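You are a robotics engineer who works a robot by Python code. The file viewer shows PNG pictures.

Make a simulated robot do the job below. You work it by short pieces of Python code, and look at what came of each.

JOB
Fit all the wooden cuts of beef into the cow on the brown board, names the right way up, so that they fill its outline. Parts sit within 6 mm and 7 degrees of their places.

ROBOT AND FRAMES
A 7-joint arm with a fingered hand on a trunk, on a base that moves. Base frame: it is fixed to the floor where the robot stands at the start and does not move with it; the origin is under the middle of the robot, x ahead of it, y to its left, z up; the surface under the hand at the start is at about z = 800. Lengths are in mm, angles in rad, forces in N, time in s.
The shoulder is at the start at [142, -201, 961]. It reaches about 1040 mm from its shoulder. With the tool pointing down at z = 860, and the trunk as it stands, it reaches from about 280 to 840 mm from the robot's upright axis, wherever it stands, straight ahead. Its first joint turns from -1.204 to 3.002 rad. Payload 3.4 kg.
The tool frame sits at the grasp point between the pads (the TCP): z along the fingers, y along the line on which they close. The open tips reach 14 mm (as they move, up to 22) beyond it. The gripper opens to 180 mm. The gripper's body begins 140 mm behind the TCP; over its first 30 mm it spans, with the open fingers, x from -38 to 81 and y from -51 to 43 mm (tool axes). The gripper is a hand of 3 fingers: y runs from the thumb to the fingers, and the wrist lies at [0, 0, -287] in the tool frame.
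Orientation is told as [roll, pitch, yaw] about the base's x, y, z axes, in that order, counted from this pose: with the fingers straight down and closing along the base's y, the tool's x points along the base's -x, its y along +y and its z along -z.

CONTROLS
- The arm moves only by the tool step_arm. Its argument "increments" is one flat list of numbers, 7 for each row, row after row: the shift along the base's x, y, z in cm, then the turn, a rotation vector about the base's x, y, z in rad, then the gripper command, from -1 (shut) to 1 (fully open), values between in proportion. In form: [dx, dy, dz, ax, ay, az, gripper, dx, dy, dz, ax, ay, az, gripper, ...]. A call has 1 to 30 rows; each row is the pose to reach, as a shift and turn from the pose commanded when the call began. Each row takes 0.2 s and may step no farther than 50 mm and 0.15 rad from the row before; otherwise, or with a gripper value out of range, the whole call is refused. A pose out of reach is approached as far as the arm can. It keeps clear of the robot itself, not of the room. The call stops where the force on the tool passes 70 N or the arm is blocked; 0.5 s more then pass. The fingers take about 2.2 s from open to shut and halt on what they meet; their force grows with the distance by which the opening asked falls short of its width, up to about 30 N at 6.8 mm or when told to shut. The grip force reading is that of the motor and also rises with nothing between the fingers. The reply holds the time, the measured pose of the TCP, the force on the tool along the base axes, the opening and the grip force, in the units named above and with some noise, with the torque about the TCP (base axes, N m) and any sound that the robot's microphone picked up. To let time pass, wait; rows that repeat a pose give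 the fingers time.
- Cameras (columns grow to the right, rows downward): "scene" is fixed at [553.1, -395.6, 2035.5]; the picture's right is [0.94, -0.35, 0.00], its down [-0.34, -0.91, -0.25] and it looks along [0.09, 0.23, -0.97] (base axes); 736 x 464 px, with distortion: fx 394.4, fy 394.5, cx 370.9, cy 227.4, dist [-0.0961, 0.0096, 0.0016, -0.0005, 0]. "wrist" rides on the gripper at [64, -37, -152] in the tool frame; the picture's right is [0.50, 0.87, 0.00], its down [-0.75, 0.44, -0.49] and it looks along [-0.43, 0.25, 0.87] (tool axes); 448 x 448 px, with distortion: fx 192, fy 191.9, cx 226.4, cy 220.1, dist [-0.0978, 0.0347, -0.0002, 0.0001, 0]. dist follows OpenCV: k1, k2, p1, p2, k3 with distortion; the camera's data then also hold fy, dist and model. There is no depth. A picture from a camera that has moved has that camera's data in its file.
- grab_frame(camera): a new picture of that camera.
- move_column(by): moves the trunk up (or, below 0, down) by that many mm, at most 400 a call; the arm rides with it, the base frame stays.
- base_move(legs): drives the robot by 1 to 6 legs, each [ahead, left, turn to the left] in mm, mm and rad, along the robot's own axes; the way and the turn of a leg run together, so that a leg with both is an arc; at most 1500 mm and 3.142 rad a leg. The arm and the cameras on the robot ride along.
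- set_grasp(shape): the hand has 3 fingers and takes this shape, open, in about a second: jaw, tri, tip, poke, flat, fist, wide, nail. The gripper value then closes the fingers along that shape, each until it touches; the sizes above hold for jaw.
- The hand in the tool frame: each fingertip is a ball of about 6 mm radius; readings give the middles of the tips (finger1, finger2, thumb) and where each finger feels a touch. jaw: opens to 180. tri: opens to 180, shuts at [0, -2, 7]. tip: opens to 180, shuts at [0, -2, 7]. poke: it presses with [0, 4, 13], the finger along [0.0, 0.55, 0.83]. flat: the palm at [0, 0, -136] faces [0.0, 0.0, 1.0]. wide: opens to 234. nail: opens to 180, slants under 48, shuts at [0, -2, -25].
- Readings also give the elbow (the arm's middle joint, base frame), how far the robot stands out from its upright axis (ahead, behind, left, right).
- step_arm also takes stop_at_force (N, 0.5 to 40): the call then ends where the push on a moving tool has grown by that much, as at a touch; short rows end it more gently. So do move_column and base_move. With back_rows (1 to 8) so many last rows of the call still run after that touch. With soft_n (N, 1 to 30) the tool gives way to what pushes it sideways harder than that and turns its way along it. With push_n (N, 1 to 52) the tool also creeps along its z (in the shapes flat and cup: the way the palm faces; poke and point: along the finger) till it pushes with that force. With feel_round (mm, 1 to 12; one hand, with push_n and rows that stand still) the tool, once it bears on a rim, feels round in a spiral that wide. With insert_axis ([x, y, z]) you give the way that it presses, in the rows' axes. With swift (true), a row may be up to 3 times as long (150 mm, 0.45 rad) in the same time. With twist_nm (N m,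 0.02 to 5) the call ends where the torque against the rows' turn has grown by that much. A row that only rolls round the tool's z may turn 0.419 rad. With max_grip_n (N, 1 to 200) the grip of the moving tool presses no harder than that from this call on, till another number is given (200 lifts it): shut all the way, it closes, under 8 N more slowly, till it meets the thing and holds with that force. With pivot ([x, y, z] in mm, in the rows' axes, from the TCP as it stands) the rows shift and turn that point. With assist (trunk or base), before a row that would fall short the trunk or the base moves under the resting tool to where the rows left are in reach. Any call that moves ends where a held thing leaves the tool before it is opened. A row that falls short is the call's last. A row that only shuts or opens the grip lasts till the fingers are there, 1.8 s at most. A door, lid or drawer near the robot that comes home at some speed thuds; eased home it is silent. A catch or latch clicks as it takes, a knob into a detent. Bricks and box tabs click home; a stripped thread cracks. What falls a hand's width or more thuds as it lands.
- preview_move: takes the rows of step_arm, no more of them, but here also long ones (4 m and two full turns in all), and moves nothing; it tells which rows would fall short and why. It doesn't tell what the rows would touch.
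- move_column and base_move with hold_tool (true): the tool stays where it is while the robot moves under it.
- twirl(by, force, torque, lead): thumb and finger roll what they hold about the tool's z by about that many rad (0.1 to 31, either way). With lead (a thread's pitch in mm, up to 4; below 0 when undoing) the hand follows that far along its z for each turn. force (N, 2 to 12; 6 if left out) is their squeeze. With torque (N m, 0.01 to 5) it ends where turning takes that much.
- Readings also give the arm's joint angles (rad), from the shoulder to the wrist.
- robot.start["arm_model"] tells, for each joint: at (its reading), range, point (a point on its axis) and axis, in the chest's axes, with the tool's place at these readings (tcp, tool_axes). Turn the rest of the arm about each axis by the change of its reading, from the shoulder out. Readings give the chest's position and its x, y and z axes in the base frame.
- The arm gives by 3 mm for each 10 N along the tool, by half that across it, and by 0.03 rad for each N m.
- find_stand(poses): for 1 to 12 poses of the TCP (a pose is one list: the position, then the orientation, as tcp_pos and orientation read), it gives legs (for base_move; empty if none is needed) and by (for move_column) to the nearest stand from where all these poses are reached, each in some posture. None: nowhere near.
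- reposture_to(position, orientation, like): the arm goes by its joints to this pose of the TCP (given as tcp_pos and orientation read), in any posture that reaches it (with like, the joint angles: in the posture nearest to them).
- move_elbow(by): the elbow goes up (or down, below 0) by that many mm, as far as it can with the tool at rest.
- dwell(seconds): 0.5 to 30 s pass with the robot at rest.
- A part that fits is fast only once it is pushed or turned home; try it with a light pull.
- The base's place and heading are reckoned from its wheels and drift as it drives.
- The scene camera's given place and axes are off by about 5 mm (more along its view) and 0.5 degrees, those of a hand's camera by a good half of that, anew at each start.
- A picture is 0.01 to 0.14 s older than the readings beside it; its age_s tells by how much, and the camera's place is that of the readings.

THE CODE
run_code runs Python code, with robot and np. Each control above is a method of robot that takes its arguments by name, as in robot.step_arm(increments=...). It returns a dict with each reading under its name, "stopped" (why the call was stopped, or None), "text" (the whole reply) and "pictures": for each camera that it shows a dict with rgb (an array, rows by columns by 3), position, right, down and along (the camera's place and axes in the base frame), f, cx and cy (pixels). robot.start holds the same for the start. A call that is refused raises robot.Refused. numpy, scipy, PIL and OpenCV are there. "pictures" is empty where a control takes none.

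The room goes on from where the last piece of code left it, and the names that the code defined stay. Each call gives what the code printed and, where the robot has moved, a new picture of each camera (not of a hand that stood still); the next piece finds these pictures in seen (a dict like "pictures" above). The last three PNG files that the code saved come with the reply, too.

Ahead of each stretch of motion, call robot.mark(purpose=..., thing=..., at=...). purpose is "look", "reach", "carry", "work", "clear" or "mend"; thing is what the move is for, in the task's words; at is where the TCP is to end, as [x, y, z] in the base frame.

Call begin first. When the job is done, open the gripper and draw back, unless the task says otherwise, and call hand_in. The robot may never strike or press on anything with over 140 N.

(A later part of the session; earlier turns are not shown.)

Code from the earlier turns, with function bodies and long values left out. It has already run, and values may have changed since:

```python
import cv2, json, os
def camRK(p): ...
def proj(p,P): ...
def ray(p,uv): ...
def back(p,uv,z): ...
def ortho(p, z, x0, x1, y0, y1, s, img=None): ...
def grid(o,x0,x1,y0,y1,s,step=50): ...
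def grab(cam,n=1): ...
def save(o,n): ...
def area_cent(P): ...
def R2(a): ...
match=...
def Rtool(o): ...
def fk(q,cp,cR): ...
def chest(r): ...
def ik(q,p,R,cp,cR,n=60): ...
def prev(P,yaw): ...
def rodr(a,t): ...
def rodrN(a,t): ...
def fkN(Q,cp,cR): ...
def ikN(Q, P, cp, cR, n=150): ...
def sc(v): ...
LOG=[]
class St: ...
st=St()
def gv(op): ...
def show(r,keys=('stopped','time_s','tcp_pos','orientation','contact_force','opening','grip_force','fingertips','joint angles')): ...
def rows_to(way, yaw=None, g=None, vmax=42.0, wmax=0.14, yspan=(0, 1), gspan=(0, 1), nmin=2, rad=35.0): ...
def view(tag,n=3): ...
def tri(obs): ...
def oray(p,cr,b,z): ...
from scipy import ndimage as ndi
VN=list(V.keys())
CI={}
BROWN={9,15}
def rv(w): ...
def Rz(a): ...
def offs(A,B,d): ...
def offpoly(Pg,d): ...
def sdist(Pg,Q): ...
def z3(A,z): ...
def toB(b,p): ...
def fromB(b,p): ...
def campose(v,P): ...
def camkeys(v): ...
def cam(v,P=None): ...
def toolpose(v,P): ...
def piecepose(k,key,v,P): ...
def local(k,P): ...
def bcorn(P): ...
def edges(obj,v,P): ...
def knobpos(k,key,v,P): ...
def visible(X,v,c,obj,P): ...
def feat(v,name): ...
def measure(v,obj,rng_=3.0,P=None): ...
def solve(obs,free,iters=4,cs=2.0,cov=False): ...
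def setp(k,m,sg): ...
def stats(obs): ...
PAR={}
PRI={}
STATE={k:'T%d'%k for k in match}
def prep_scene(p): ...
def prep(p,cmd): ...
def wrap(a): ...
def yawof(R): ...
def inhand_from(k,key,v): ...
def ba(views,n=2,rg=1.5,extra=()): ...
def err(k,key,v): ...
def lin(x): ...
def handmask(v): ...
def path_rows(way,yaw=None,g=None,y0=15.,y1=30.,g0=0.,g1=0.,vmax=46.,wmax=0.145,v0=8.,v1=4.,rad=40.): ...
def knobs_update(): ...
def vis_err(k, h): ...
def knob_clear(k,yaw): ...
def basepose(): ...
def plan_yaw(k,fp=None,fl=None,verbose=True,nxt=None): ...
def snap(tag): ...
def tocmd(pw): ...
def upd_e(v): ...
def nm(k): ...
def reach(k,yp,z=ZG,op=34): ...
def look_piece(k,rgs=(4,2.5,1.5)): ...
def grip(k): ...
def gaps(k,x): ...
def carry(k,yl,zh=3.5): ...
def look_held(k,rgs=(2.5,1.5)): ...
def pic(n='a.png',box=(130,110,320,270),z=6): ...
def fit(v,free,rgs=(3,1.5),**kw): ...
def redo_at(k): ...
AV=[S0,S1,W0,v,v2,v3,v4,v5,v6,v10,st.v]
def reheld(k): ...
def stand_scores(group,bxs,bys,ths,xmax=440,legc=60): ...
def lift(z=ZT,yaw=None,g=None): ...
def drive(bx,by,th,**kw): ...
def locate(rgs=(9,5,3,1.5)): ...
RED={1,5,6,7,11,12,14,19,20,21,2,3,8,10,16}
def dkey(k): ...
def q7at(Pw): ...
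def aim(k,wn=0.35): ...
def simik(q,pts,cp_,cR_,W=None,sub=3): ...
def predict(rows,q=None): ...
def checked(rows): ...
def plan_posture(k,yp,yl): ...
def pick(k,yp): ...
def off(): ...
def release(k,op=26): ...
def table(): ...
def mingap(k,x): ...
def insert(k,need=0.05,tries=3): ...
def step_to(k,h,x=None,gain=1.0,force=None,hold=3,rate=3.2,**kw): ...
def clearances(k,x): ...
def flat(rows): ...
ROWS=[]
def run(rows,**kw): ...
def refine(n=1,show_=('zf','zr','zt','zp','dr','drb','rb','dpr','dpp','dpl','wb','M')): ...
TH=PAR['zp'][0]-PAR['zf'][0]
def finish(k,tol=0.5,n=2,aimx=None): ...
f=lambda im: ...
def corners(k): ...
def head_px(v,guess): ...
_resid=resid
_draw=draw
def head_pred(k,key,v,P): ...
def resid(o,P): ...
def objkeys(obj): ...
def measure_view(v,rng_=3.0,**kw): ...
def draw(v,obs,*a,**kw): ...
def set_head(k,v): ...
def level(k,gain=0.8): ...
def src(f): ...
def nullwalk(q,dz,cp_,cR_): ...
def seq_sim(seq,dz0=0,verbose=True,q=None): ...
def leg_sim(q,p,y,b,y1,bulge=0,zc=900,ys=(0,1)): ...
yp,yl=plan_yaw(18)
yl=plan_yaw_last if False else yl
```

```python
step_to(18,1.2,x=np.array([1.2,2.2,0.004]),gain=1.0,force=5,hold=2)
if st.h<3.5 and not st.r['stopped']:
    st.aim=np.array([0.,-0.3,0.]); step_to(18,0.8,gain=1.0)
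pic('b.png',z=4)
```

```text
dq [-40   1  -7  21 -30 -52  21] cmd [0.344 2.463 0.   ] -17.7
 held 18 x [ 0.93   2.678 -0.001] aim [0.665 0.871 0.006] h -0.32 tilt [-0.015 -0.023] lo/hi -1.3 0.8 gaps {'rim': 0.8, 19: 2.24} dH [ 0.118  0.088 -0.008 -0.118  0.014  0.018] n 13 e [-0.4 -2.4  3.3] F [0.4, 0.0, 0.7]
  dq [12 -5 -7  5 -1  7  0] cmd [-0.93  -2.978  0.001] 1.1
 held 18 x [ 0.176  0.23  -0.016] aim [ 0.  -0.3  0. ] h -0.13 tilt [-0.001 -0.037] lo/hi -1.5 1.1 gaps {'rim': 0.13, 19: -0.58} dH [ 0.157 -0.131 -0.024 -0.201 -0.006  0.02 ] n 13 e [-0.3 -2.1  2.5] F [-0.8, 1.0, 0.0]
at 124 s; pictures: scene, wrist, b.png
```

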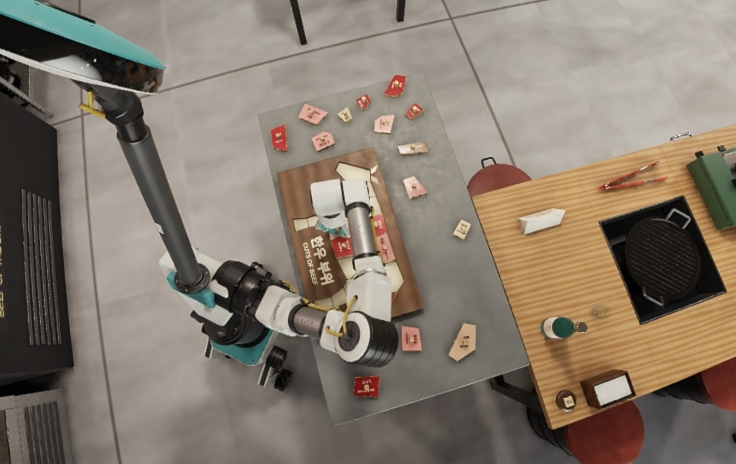

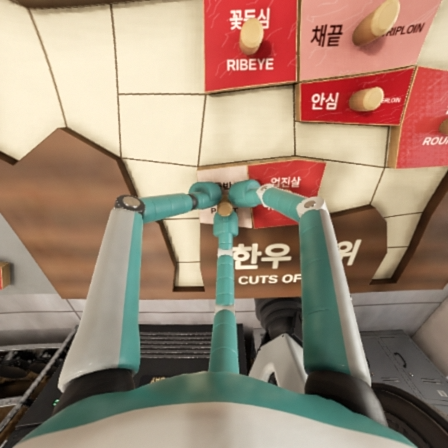

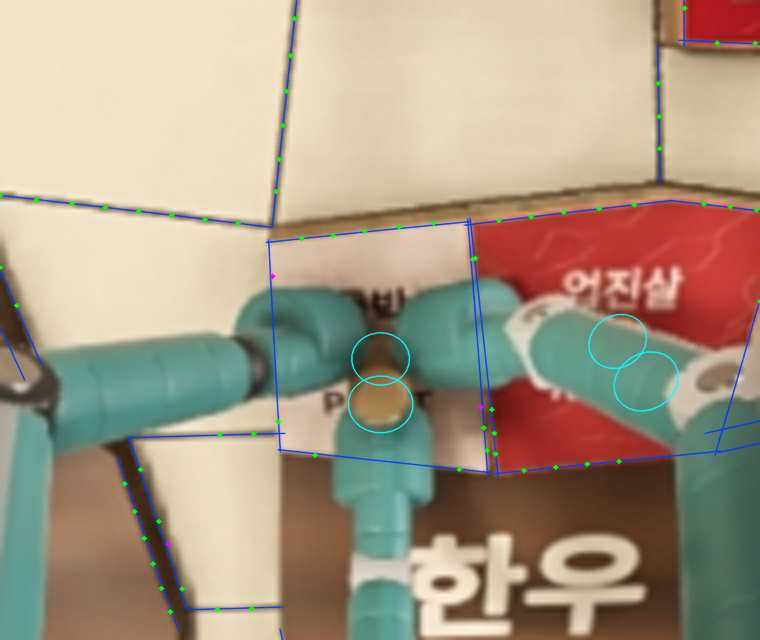

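```python
st.aim=np.array([0.,0.,0.]); step_to(18,st.h+0.2,gain=1.0,hold=2)
v=release(18); AV.append(st.v); pic('b.png',z=4); table()
yp,yl=plan_yaw(17); plan_posture(17,yp,yl)
```

```text
dq [  2  -5   3   1  -2   5 -16] cmd [-0.176 -0.23   0.016] 0.2
 held 18 x [-0.711 -0.564  0.009] aim [0. 0. 0.] h 0.56 tilt [-0.011 -0.035] lo/hi -0.6 1.9 gaps {'rim': -0.26, 19: -0.62} dH [ 0.085 -0.054 -0.017 -0.084  0.002  0.025] n 13 e [-1.  -2.5  2.9] F [-0.6, 0.4, -0.5]
 placed 18 [-0.602 -0.08   0.01 ] gaps {'rim': -0.28, 19: 0.28} nb {'P19': [0.024, -0.361, -0.004]} (106, 0.16) e [-1.  -2.5  3. ] t 125.9
{10: [0.121, -0.13, 0.003], 12: [-0.247, 0.616, -0.001], 14: [0.942, -0.321, 0.001], 18: [-0.602, -0.08, 0.01], 19: [0.023, 0.476, 0.008], 21: [-0.044, -0.096, 0.003], 15: [1.125, 0.706, 0.007]}
piece 17 head yaw now 2.53 pick 2.58 place 1.22 vis 0.28 clear 99.0 q7 -0.99 1.81 margins [0.36 0.27] [0.  0.1]
   pick [ 1.5   2.15 -1.08  1.36 -1.34  1.69 -0.93] margin 0.32 j6 elbow [ 434. -590. 1067.]
   place [-0.09  2.6   0.37  1.66 -0.68  1.23  1.53] margin -0.03 j2 elbow [ 572. -241. 1250.]
at 126 s; pictures: scene, wrist, b.png
```

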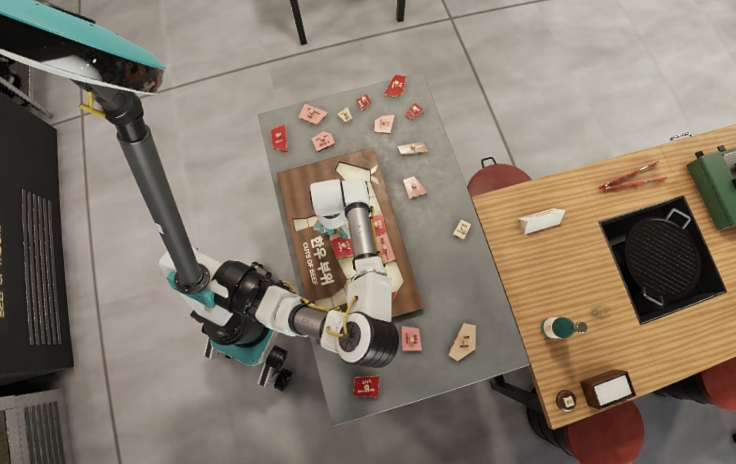

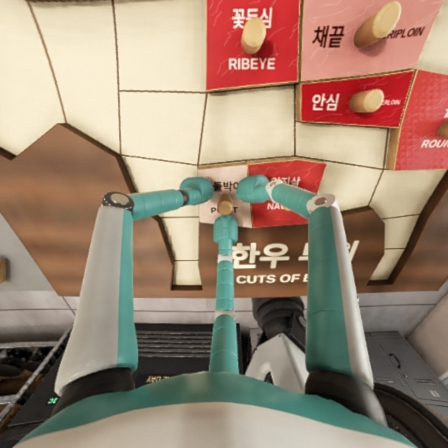

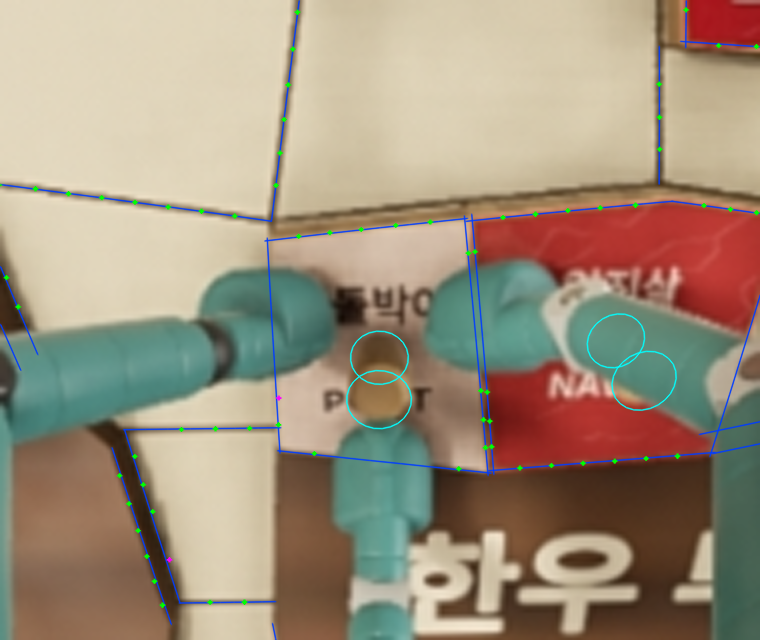

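```python
pick(17,yp); show(st.r); print(local(17,PAR).round(1),[VN[i] for i in CI[match[17][0]]]); a=aim(17); print(a,gaps(17,a)); a=aim(17,0.1); print(a,gaps(17,a))
```

```text
pred q [ 1.51  2.15 -1.09  1.36 -1.34  1.69 -0.93] margin 0.32 j6 elbow [ 435. -590. 1068.] min z 1068.0 rows 17
 at 17 off [-1.45 -0.9 ] z 829.5 moved [-0.185  0.043  0.004] n 21 e [ 0.2 -1.5  2.8] {'rimtop': (5, 0.06), 'bout': (3, 0.26), 'piece': (39, 0.12)} F [-1.1, -0.1, 0.3]
 grip 17 op 11.4 8.0 knob [-2.29 -1.65] H [ -1.092  -4.277  -1.186 -20.451  -0.009  -0.009] turned 0.034 n 22 F [0.4, 0.0, 0.6]
{'stopped': None, 'time_s': 131.4, 'tcp_pos': [789.2, -532.4, 828.9], 'orientation': [0.003, 0.009, 2.571], 'contact_force': [0.4, 0.0, 0.6], 'opening': 11.4, 'grip_force': 8.0, 'fingertips': [[10.5, 6.1, 7.3], [-7.3, 4.4, 7.7], [0.4, -12.3, 6.7]], 'joint angles': [1.388, 2.203, -1.084, 1.374, -1.251, 1.611, -0.944]}
[[-54.2  30.2]
 [-28.5 -29.7]
 [ 40.9 -44.8]
 [ 52.9  -8.3]
 [-32.4  54.5]] ['H4', 'H3', 'H2', 'H1', 'H0']
[ 0.0099 -0.3025 -0.0037] {'rim': 0.34}
[ 0.0091 -0.352  -0.0043] {'rim': 0.31}
at 131 s; pictures: scene, wrist, b.png
```

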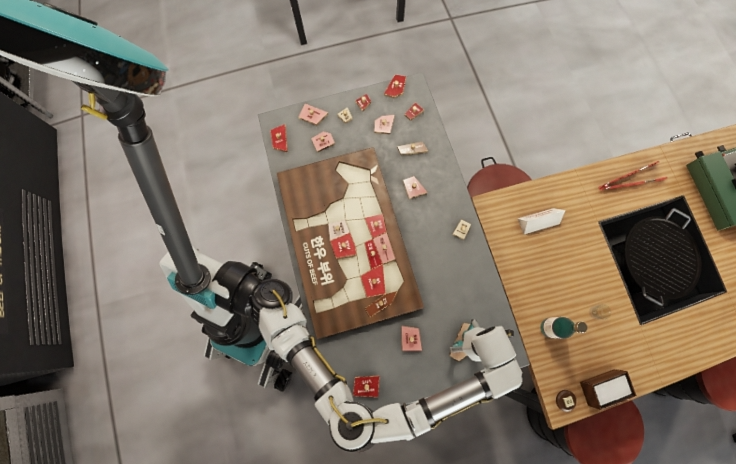

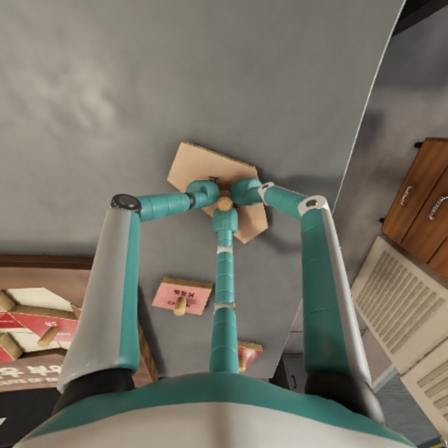

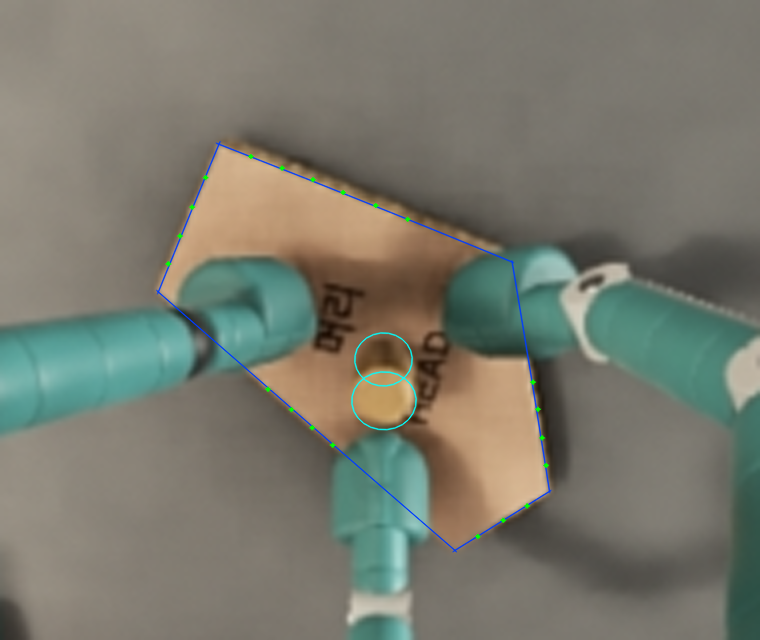

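```python
carry(17,yl,zh=5); AV.append(st.v); pic('b.png',z=4); show(st.r); print(st.r['elbow'],corners(17))
```

```text
pred q [-0.02  2.74  0.21  1.68 -0.51  1.16  1.45] margin -0.17 j2 elbow [ 536. -219. 1278.] min z 1097.0 rows 21
 held 17 x [ 1.005 -1.428  0.076] aim [ 0.01  -0.303 -0.004] h 17.12 tilt [ 0.042 -0.031] lo/hi 15.0 18.5 gaps {'rim': -2.86} dH [-1.819 -1.932  0.078 -0.114 -0.006 -0.054] n 21 e [-0.6 -0.7  2.6] F [-0.4, -0.5, 0.0]
{'stopped': None, 'time_s': 136.1, 'tcp_pos': [661.5, 95.0, 863.4], 'orientation': [0.004, 0.013, 1.173], 'contact_force': [-0.4, -0.5, 0.0], 'opening': 12.5, 'grip_force': 11.5, 'fingertips': [[10.1, 5.4, 5.6], [-5.2, 3.6, 7.0], [-0.3, -13.5, 6.2]], 'joint angles': [-0.26, 2.423, 0.726, 1.625, -0.941, 1.426, 1.763]}
[623.0, -256.9, 1193.4] {'H4': 16.6, 'H3': 15.0, 'H2': 16.6, 'H1': 18.5, 'H0': 18.3}
at 136 s; pictures: scene, wrist, b.png
```

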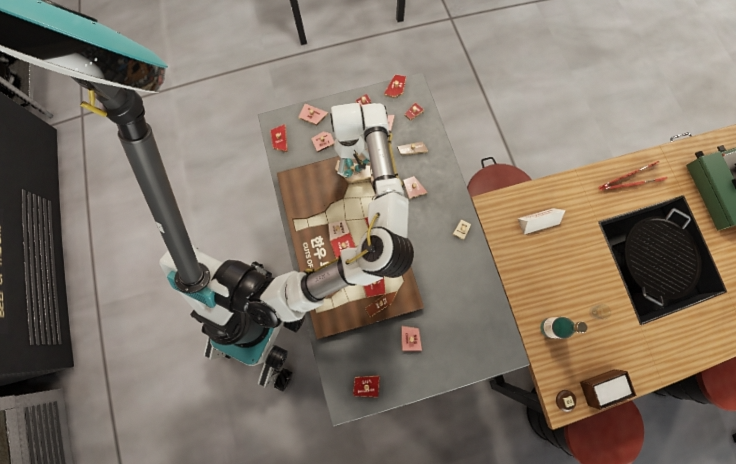

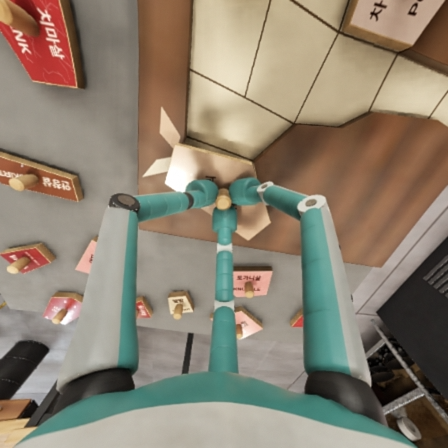

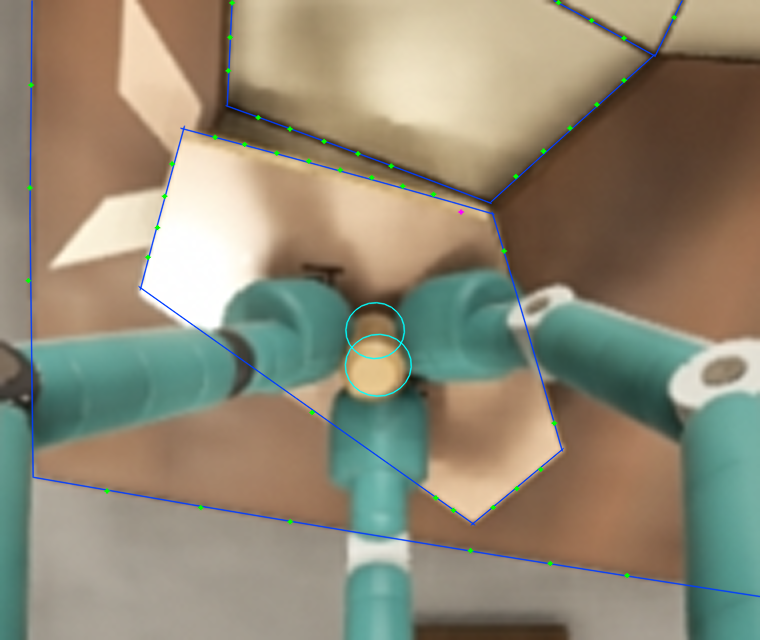

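```python
from PIL import Image
o=[o for o in st.ob if o['obj'][:2]==('piece',17)][0]
for k_ in ('i','u','m','sig','r'): print(k_,np.round(o[k_],2))
def crop(v,box,z,n='a.png',gam=1.0):
    x0,y0,x1,y1=box; im=v['rgb'][y0:y1,x0:x1].astype(np.float32); im=cv2.resize(im,None,fx=z,fy=z,interpolation=cv2.INTER_CUBIC); im=255*(np.clip(im,0,255)/255)**gam
    Image.fromarray(im.astype(np.uint8)).save(n)
crop(st.v,(150,125,290,255),7)
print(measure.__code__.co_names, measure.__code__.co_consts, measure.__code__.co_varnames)
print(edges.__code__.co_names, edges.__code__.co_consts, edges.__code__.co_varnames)
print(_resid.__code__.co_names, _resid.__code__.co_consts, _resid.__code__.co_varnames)
```

```text
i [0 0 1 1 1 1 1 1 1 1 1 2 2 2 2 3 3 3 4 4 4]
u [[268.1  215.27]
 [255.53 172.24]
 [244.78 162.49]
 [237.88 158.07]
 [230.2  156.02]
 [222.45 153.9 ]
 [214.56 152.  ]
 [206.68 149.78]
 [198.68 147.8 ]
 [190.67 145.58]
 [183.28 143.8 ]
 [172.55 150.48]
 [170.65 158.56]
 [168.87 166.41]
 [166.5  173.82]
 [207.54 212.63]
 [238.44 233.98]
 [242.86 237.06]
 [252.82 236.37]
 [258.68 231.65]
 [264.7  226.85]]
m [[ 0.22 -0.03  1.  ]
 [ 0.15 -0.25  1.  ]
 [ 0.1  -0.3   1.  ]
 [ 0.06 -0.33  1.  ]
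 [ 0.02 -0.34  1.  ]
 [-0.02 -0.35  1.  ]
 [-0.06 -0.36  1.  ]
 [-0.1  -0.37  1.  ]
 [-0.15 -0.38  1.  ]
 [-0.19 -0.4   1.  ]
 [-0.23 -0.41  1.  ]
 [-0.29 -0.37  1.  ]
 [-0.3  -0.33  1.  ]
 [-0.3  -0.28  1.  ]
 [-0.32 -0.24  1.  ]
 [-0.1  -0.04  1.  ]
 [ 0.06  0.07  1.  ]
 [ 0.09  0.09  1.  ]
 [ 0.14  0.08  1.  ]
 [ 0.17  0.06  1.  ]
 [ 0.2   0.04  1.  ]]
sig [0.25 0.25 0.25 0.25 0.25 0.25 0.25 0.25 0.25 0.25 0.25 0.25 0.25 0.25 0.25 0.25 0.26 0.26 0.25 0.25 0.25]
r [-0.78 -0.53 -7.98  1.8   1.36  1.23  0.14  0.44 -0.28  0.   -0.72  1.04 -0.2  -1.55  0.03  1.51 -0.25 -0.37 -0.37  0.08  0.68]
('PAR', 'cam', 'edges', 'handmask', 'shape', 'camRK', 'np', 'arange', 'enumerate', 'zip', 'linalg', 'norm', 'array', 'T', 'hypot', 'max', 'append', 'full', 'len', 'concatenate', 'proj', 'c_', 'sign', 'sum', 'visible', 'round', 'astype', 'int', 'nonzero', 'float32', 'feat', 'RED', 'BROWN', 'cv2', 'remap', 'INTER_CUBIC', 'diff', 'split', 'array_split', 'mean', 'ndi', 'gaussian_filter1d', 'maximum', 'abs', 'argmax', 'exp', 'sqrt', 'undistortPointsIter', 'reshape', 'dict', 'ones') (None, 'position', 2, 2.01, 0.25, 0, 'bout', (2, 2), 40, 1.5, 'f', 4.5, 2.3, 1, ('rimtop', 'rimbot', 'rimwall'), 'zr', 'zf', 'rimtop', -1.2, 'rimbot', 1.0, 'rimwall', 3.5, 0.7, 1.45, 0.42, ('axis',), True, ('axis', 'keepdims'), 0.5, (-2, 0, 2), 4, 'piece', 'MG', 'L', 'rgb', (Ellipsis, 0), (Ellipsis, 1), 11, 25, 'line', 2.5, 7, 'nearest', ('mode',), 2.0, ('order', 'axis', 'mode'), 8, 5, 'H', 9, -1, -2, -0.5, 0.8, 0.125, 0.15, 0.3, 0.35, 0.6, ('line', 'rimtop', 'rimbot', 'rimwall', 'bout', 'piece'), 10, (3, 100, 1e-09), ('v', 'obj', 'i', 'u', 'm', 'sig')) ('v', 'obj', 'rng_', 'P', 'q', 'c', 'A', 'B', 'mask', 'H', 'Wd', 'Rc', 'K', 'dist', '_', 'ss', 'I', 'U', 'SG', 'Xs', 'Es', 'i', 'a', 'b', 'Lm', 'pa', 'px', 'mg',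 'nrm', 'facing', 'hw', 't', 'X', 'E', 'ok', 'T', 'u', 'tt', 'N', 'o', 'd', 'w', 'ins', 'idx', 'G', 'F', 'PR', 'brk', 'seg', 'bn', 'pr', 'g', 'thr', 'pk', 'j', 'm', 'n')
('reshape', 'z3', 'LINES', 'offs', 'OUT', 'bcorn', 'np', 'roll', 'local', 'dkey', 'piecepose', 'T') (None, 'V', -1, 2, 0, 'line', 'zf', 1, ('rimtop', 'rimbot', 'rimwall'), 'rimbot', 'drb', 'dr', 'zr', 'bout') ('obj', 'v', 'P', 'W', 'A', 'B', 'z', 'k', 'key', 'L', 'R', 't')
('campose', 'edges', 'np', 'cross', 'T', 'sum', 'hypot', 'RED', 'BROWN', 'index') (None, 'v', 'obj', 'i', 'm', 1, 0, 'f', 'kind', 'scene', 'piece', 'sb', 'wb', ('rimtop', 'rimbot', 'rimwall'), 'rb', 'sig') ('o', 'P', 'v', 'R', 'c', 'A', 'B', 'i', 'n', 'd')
at 136 s; pictures: a.png
```

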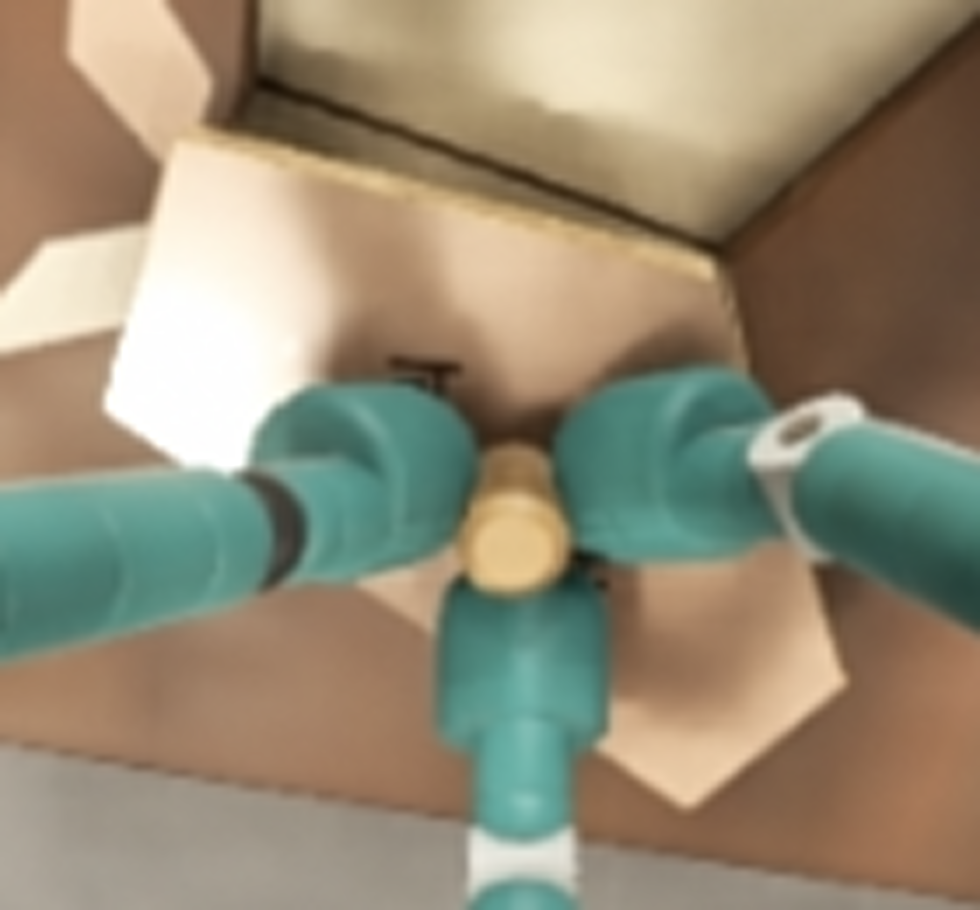

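```python
v=st.v; im=v['rgb'].astype(np.float32); print(RED,BROWN,{k:PAR[k] for k in ('dpr','dpp','dpl','wb','rb','dr','drb')}); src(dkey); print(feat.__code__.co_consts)
x0,y0,x1,y1=150,125,290,255
Fs=[feat(v,'MG'),(im[...,2]-im[...,1])/(im.sum(2)+60)*400,feat(v,'L')]
outs=[]
for F in Fs:
    c=F[y0:y1,x0:x1]; lo,hi=np.percentile(c,[25,99]) if F is not Fs[1] else (-45,0); outs.append(cv2.resize(np.clip((c-lo)/(hi-lo),0,1)*255,None,fx=4,fy=4,interpolation=cv2.INTER_CUBIC))
Image.fromarray(np.clip(np.hstack(outs),0,255).astype(np.uint8)).save('a.png')
for x in (195,215,235):
    yy=int(146.8+(x-195)*.27); print(x,[ (y,im[y,x].astype(int).tolist(),round(float(Fs[0][y,x]),1)) for y in range(yy-3,yy+7)])
```

```text
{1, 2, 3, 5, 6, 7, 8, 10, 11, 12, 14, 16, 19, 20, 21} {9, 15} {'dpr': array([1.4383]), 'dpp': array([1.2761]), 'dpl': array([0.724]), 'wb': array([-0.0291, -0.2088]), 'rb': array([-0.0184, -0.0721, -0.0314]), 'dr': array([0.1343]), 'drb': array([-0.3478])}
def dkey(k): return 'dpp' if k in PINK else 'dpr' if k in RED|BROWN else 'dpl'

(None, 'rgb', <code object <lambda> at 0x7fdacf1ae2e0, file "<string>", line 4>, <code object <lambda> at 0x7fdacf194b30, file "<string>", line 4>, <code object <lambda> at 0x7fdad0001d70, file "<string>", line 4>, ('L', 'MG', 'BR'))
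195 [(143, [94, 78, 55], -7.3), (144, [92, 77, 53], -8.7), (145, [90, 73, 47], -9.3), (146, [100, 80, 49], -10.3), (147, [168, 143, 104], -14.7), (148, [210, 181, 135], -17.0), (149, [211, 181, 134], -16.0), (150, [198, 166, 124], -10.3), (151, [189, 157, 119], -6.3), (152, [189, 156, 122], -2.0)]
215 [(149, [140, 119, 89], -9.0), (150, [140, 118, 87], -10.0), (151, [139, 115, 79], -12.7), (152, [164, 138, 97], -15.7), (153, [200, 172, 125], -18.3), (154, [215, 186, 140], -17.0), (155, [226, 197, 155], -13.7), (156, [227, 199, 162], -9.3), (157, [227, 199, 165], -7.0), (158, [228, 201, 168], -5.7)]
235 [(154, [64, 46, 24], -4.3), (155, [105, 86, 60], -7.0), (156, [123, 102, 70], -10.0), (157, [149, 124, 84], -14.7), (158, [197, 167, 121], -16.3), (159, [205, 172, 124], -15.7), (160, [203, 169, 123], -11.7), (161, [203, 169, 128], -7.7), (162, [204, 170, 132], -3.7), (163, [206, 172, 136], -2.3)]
at 136 s; pictures: a.png
```

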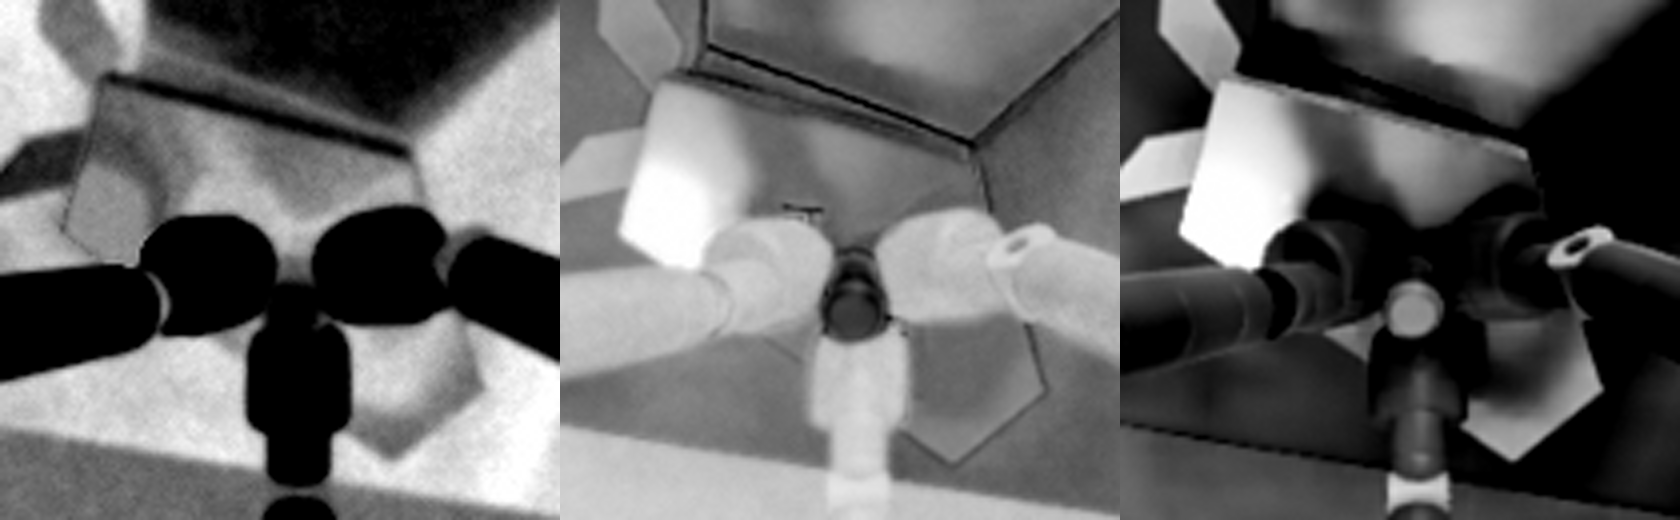

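```python
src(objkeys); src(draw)
LIGHT={4,13,17,18}
def edge_pts(v,A,B,F,sgn,rng_,thr,ctr,step=7,k=None):
    """points where F rises toward the inside (sgn=+1) across the projected edge A-B"""
    c=cam(v); mask=handmask(v); pa,pb=proj(c,np.array([A,B])); Ln=np.linalg.norm(pb-pa); n=int((Ln-8)/step)
    if n<1: return np.zeros((0,2))
    out=[]; ss=np.arange(-rng_-2,rng_+2.01,.25); pc=proj(c,ctr[None])[0]
    for t in (4+(np.arange(n)+.5)*(Ln-8)/n)/Ln:
        u,u2=proj(c,np.array([A+(B-A)*t,A+(B-A)*(t+.01)])); T=(u2-u)/np.linalg.norm(u2-u); N=np.array([-T[1],T[0]]); N*=np.sign(N@(pc-u))
        G=(u+ss[None,:,None]*N+np.arange(-3,3.1,1)[:,None,None]*T).astype(np.float32)
        gi=np.round(G).astype(int)
        if gi.min()<2 or gi.max()>445 or mask[gi[...,1],gi[...,0]].any(): continue
        pr=cv2.remap(F.astype(np.float32),G[...,0],G[...,1],cv2.INTER_CUBIC).mean(0); g=ndi.gaussian_filter1d(pr,2.0,order=1,mode='nearest')*4*sgn
        w=g*np.exp(-.5*(ss/rng_)**2)*(np.abs(ss)<=rng_); j=int(w.argmax())
        while 0<j<len(g)-1 and max(g[j-1],g[j+1])>g[j]: j+=1 if g[j+1]>g[j-1] else -1
        if j<2 or j>len(g)-3 or g[j]<thr or abs(ss[j])>rng_: continue
        d=.5*(g[j-1]-g[j+1])/(g[j-1]-2*g[j]+g[j+1]); out.append(u+N*(ss[j]+.25*d))
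    return np.array(out).reshape(-1,2)
def undist(v,U):
    Rc,K,dist=camRK(cam(v))[:3]; m=cv2.undistortPointsIter(U.reshape(-1,1,2),K,dist,None,None,(3,100,1e-9)).reshape(-1,2); return np.c_[m,np.ones(len(m))]
print([np.shape(x) for x in camRK(cam(st.v))], handmask(st.v).dtype, handmask(st.v).mean(), handmask(st.v)[400,224], handmask(st.v)[20,20])
A,B=edges(('piece',17,STATE[17]),st.v,PAR); R,t=piecepose(17,STATE[17],st.v,PAR); print(((A-t)@R).round(2),((B-t)@R).round(2)); print(campose(st.v,PAR))
```

```text
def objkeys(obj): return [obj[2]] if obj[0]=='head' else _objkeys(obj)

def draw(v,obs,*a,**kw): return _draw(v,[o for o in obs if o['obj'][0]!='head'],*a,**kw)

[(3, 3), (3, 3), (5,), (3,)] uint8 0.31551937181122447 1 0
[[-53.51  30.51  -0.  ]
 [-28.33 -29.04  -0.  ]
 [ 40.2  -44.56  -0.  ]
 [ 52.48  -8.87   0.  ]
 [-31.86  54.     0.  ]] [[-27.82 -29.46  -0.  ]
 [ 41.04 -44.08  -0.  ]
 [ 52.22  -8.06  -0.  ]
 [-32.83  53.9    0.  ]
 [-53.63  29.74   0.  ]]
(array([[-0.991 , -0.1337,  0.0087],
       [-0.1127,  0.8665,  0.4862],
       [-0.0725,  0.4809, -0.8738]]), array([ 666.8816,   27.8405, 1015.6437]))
at 136 s; pictures: none, as the robot has not moved
```

```python
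def ledge(k,i,d,z):
    L=local(k,PAR); a,b=L[i],L[(i+1)%len(L)]; t=(b-a)/np.linalg.norm(b-a); n=np.array([-t[1],t[0]]); n*=np.sign(n@(-a)); return np.r_[a+n*d,z],np.r_[b+n*d,z],n
DBOT=0.75
def cust(v,k,key,i,d,z,F,sgn,rng_,thr,sig):
    R,t=piecepose(k,key,v,PAR); a,b,n=ledge(k,i,d,z); U=edge_pts(v,R@a+t,R@b+t,F,sgn,rng_,thr,t)
    if len(U): return [dict(v=v,obj=('head',k,key),cust=(a,b),m=undist(v,U),u=U,sig=np.full(len(U),sig),i=np.full(len(U),i))]
    return []
_resid2=resid
def resid(o,P):
    if 'cust' in o:
        v=o['v']; R,t=piecepose(o['obj'][1],o['obj'][2],v,P); Rc,c=campose(v,P); a,b=o['cust']; n=Rc@np.cross(R@a+t-c,R@b+t-c)
        return (o['m']@n)/np.hypot(n[0],n[1])*v['f']/o['sig']
    return _resid2(o,P)
_mv2=measure_view
def measure_view(v,rng_=3.0,**kw):
    ob=_mv2(v,rng_,**kw)
    if v['kind']!='wrist': return ob
    for k,key in v['state'].items():
        if key[0]!='H' or k not in LIGHT: continue
        R,t=piecepose(k,key,v,PAR); cl=R.T@(campose(v,PAR)[1]-t); fac=[]
        for i in range(len(local(k,PAR))):
            a,b,n=ledge(k,i,0,0); s=-(cl[:2]-a[:2])@n
            if s>2:
                fac.append(i)
                ob+=cust(v,k,key,i,PAR['dpp'][0],0,feat(v,'MG'),1,min(rng_+1,3.5),2.2,.35)
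                ob+=cust(v,k,key,i,DBOT,-TH,feat(v,'L'),1,min(rng_+1,3.5),8,.5) if s>20 else []
        for o in list(ob):
            if o['obj']==('piece',k,key):
                kp=~np.isin(o['i'],fac)
                for f_ in('i','u','m','sig'): o[f_]=o[f_][kp]
                if not kp.any(): ob[:]=[x for x in ob if x is not o]
    return ob
def draw(v,obs,box=None,z=4,knobs=True):
    im=_draw(v,[o for o in obs if o['obj'][0]!='head'],box,z,knobs); im=np.ascontiguousarray(np.array(im)); x0,y0=(box[:2] if box else (0,0))
    for o in obs:
        if 'cust' in o:
            for u in o['u']: cv2.circle(im,(int((u[0]-x0+.5)*z),int((u[1]-y0+.5)*z)),2,(255,0,0) if o['cust'][0][2]==0 else (255,255,0),-1)
    return im
Hold=PAR[STATE[17]].copy()
st.ob=fit(st.v,[STATE[17]],(3,2,1.5)); reheld(17); e,w=err(17,STATE[17],st.v); st.w=w; print(w,corners(17),PAR[STATE[17]]-Hold,PRI[STATE[17]])
for o in st.ob:
    if o['obj'][1:2]==(17,): print(o['obj'],o.get('cust',[[0,0,0]])[0][2],o['i'],o['r'].round(1))
pic('b.png',z=5)
```

```text
[ 0.8948 -0.0554  0.084 ] 17.499408429275945 {'rim': -3.73}
[-0.0225 -0.0137  0.084 ] {'H4': 16.1, 'H3': 17.8, 'H2': 19.1, 'H1': 18.4, 'H0': 15.8} [ 1.2326  0.6221  0.0081  0.4002 -0.011   0.0662] (array([ -1.0915,  -4.2771,  -1.1858, -20.4506,  -0.0089,  -0.0091]), array([0.8  , 0.8  , 0.03 , 0.4  , 0.035, 0.035]))
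('piece', 17, 'H17_131') 0 [0 0 2 2 2 2 3 3 3 3 4 4 4] [ 0.   1.3  0.8 -1.2 -0.1  2.  -0.  -0.6  0.3  0.6  0.2 -0.1 -0.2]
('head', 17, 'H17_131') 0 [] [ 0.5 -0.8]
('head', 17, 'H17_131') 0.0 [1 1 1 1 1 1 1 1 1 1] [ 0.9  0.5  0.5  0.2 -0.1  0.3  0.4 -0.1 -0.3 -0.4]
('head', 17, 'H17_131') -12.244871604678906 [1 1 1 1 1 1 1 1 1] [ 2.  -0.1 -0.1 -0.2 -0.4 -0.3 -0.4 -0.2 -0.3]
at 136 s; pictures: b.png
```

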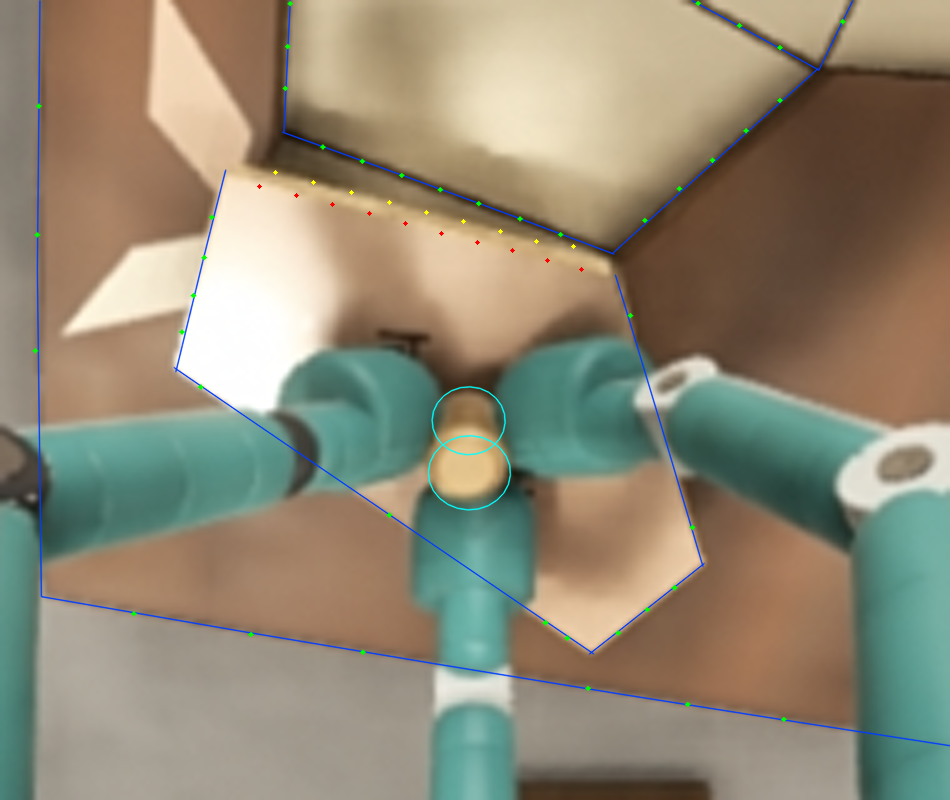

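```python
PRI[STATE[17]]=(PAR[STATE[17]].copy(),PRI[STATE[17]][1]); step_to(17,TH+0.8,gain=0.95); print(corners(17),st.r['fingertips']); pic('b.png',z=5)
```

```text
dq [  5   3 -17  10   7 -19  77] cmd [-0.841 -0.235 -0.083] -4.5
 held 17 x [-0.416 -1.07   0.   ] aim [ 0.01  -0.303 -0.004] h 12.82 tilt [-0.027 -0.004] lo/hi 11.2 14.2 gaps {'rim': -0.32} dH [-0.61  -1.436  0.082  0.402 -0.012  0.02 ] n 13 e [-0.8 -1.1  2.2] F [-0.5, 0.4, -0.6]
{'H4': 11.8, 'H3': 13.5, 'H2': 14.2, 'H1': 13.2, 'H0': 11.2} [[10.1, 5.4, 5.6], [-5.6, 3.4, 7.5], [-0.3, -13.5, 6.2]]
at 137 s; pictures: scene, wrist, b.png
```

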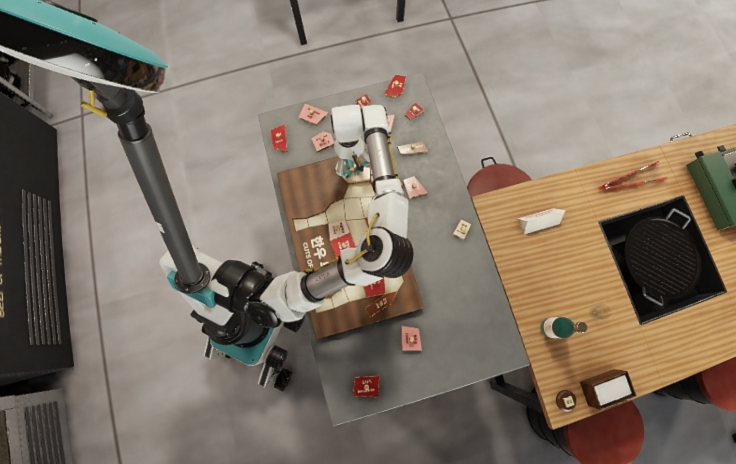

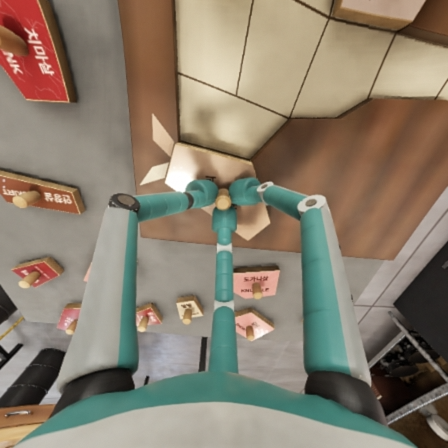

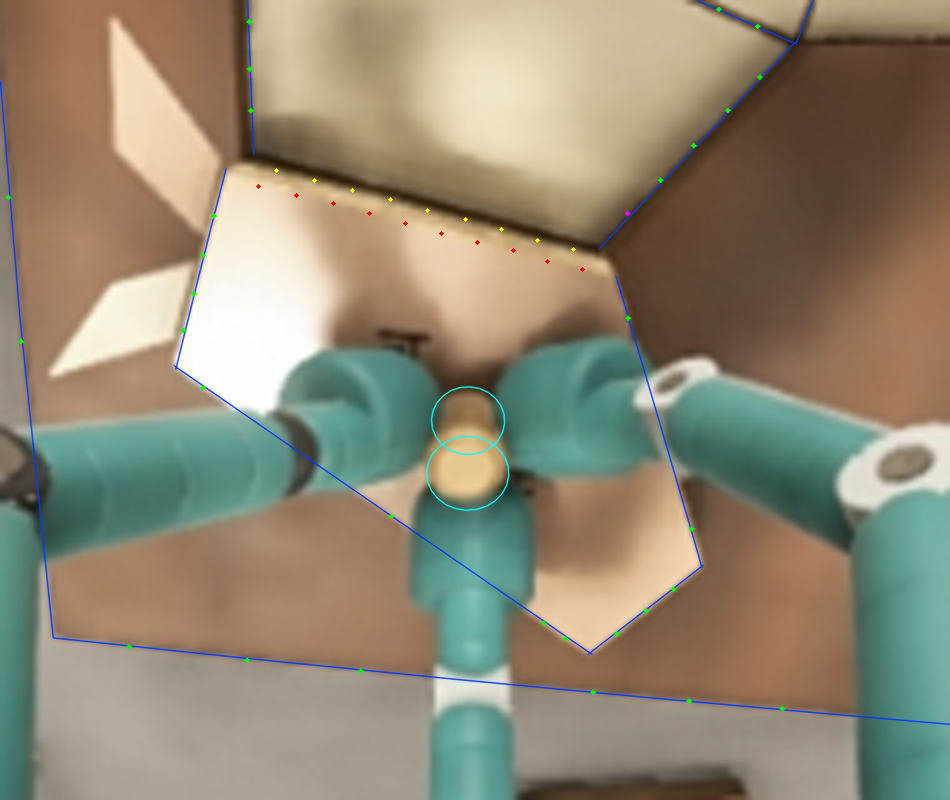

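```python
def bot(): return np.array([-st.w[1]*TH,st.w[0]*TH,0])
step_to(17,5.0,x=st.aim-0.7*bot(),gain=0.95,force=3.5,rate=2.2); print(corners(17),st.r['contact_force'],st.r.get('torque')); pic('b.png',z=5)
```

```text
dq [-23  -7  10   4 -15  -7  15] cmd [ 0.375  0.951 -0.004] -7.8
 held 17 x [ 0.296 -0.286 -0.015] aim [ 0.01  -0.303 -0.004] h 5.47 tilt [-0.06  -0.065] lo/hi 0.2 10.8 gaps {'rim': -0.31} dH [-0.562 -1.886  0.074  0.585 -0.08   0.021] n 12 e [-0.9 -1.1  2.5] F [-3.4, 0.6, 1.2]
{'H4': 0.2, 'H3': 5.4, 'H2': 10.8, 'H1': 9.4, 'H0': 0.2} [-3.4, 0.6, 1.2] [0.02, -0.02, -0.01]
at 139 s; pictures: scene, wrist, b.png
```

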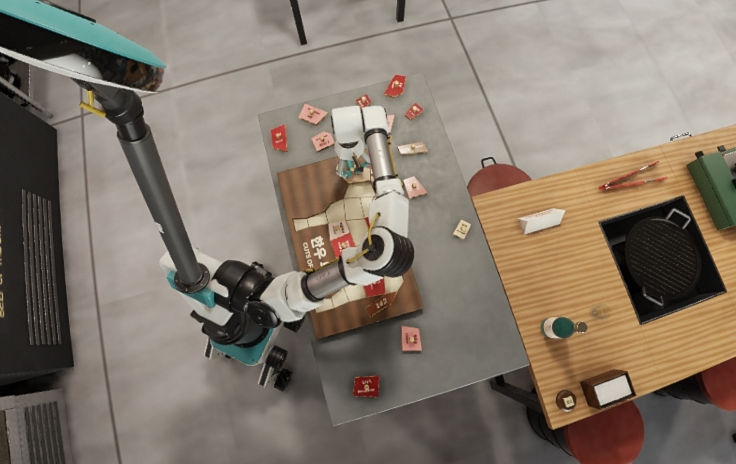

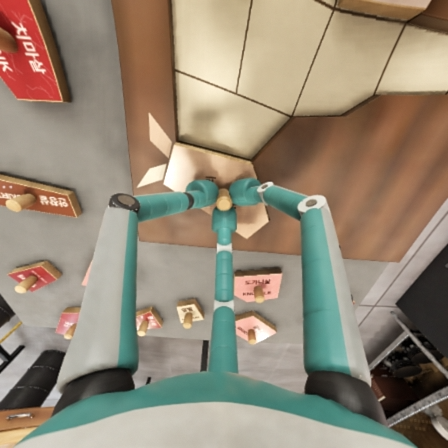

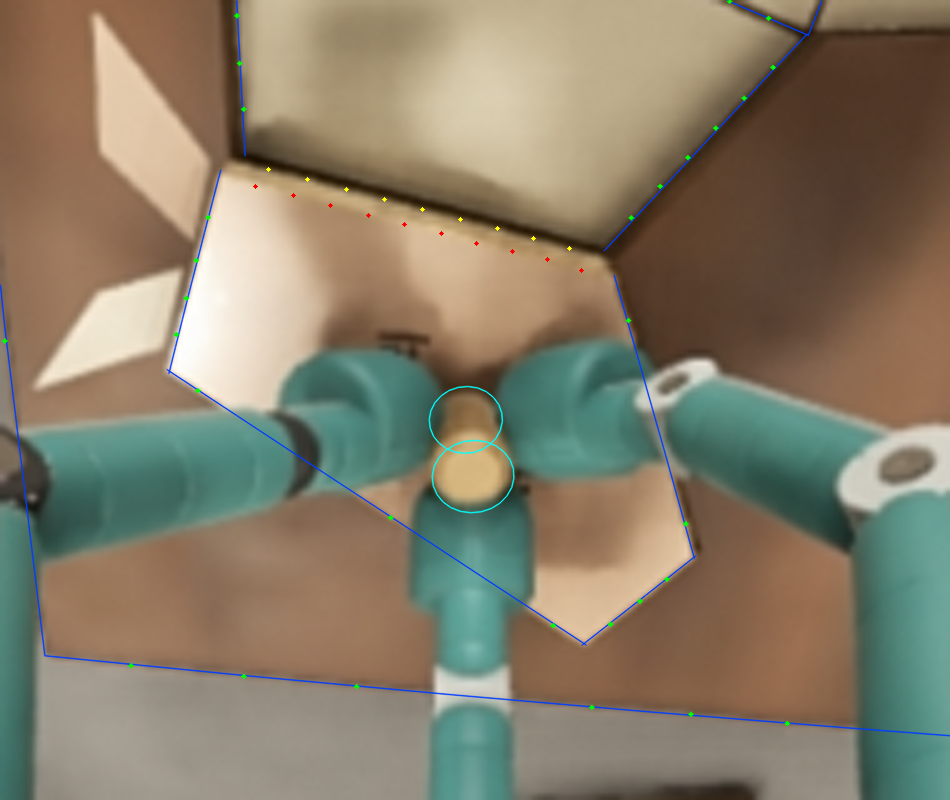

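```python
step_to(17,st.h-0.3,x=st.x+np.array([-1.2,0.55,0.008]),gain=1.0,hold=2); print(corners(17),st.r['contact_force'],st.r.get('torque')); pic('b.png',z=5)
```

```text
dq [ 0 -2  0  2 -2  0 -8] cmd [-1.2    0.55   0.008] -0.3
 held 17 x [ 0.23  -0.592 -0.008] aim [ 0.01  -0.303 -0.004] h 4.96 tilt [-0.068 -0.072] lo/hi -1.1 10.9 gaps {'rim': 0.04} dH [-0.394 -1.894  0.073  0.296 -0.091  0.025] n 12 e [ 0.1 -2.1  2.6] F [-1.9, 0.7, -0.1]
{'H4': -1.0, 'H3': 4.9, 'H2': 10.9, 'H1': 9.3, 'H0': -1.1} [-1.9, 0.7, -0.1] [0.03, -0.03, 0.03]
at 140 s; pictures: scene, wrist, b.png
```

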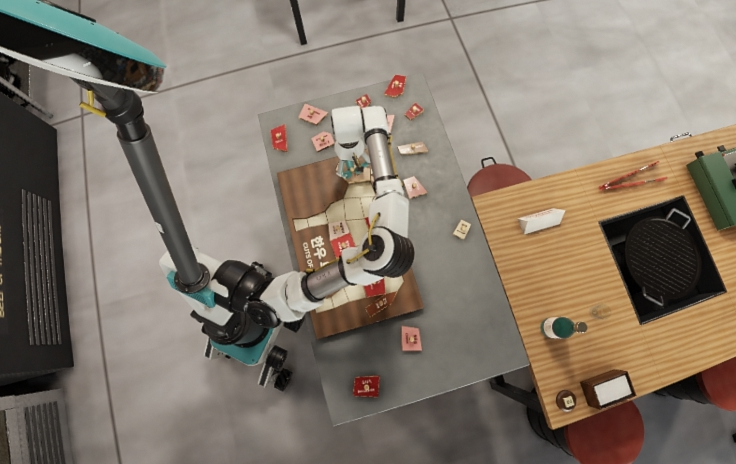

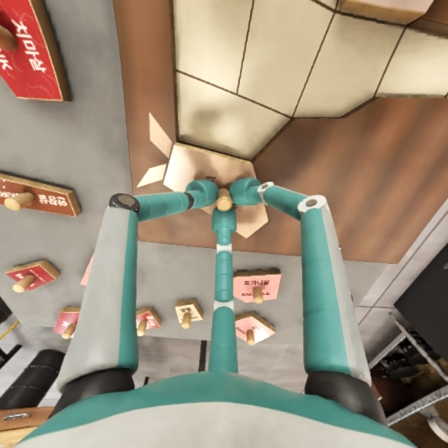

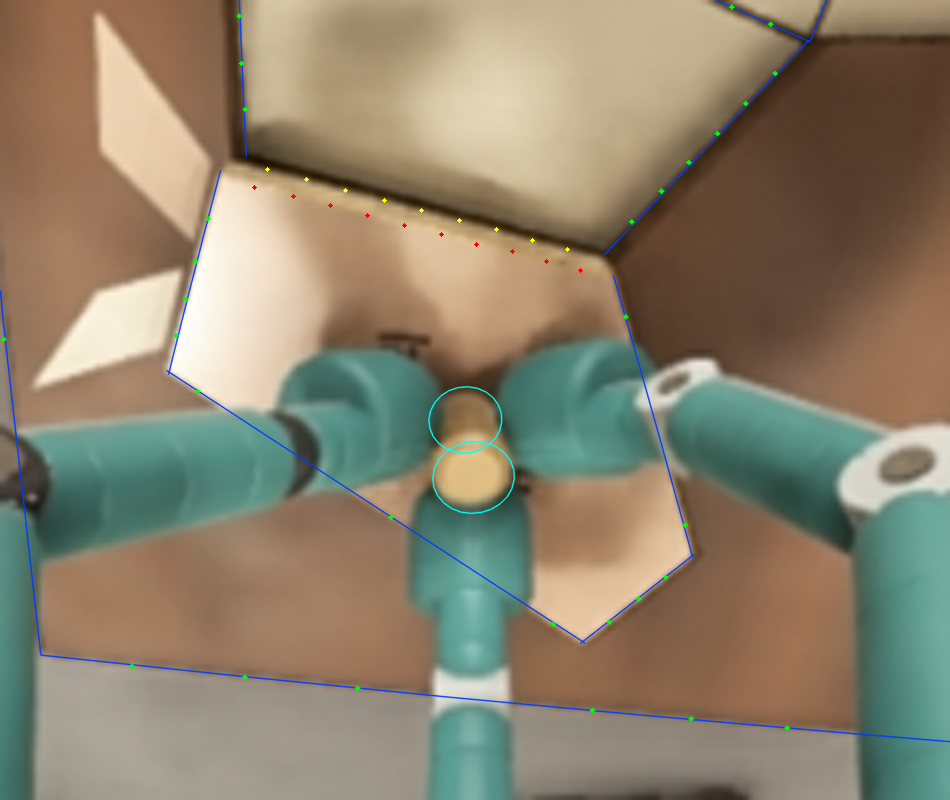

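```python
step_to(17,st.h+0.1,x=st.x+np.array([-1.5,0.9,0.004]),gain=1.0,hold=2); print(corners(17),st.r['contact_force'],st.r.get('torque')); pic('b.png',z=5)
```

```text
dq [0 6 2 0 3 0 3] cmd [-1.5    0.9    0.004] 0.1
 held 17 x [-0.679  0.407 -0.015] aim [ 0.01  -0.303 -0.004] h 5.10 tilt [-0.065 -0.048] lo/hi 0.0 10.0 gaps {'rim': -0.45} dH [-0.482 -2.263  0.067  0.515 -0.068  0.033] n 12 e [ 0.5 -1.8  2.4] F [0.6, -0.2, -1.4]
{'H4': 0.5, 'H3': 5.6, 'H2': 10.0, 'H1': 8.2, 'H0': 0.0} [0.6, -0.2, -1.4] [-0.05, -0.01, 0.02]
at 141 s; pictures: scene, wrist, b.png
```

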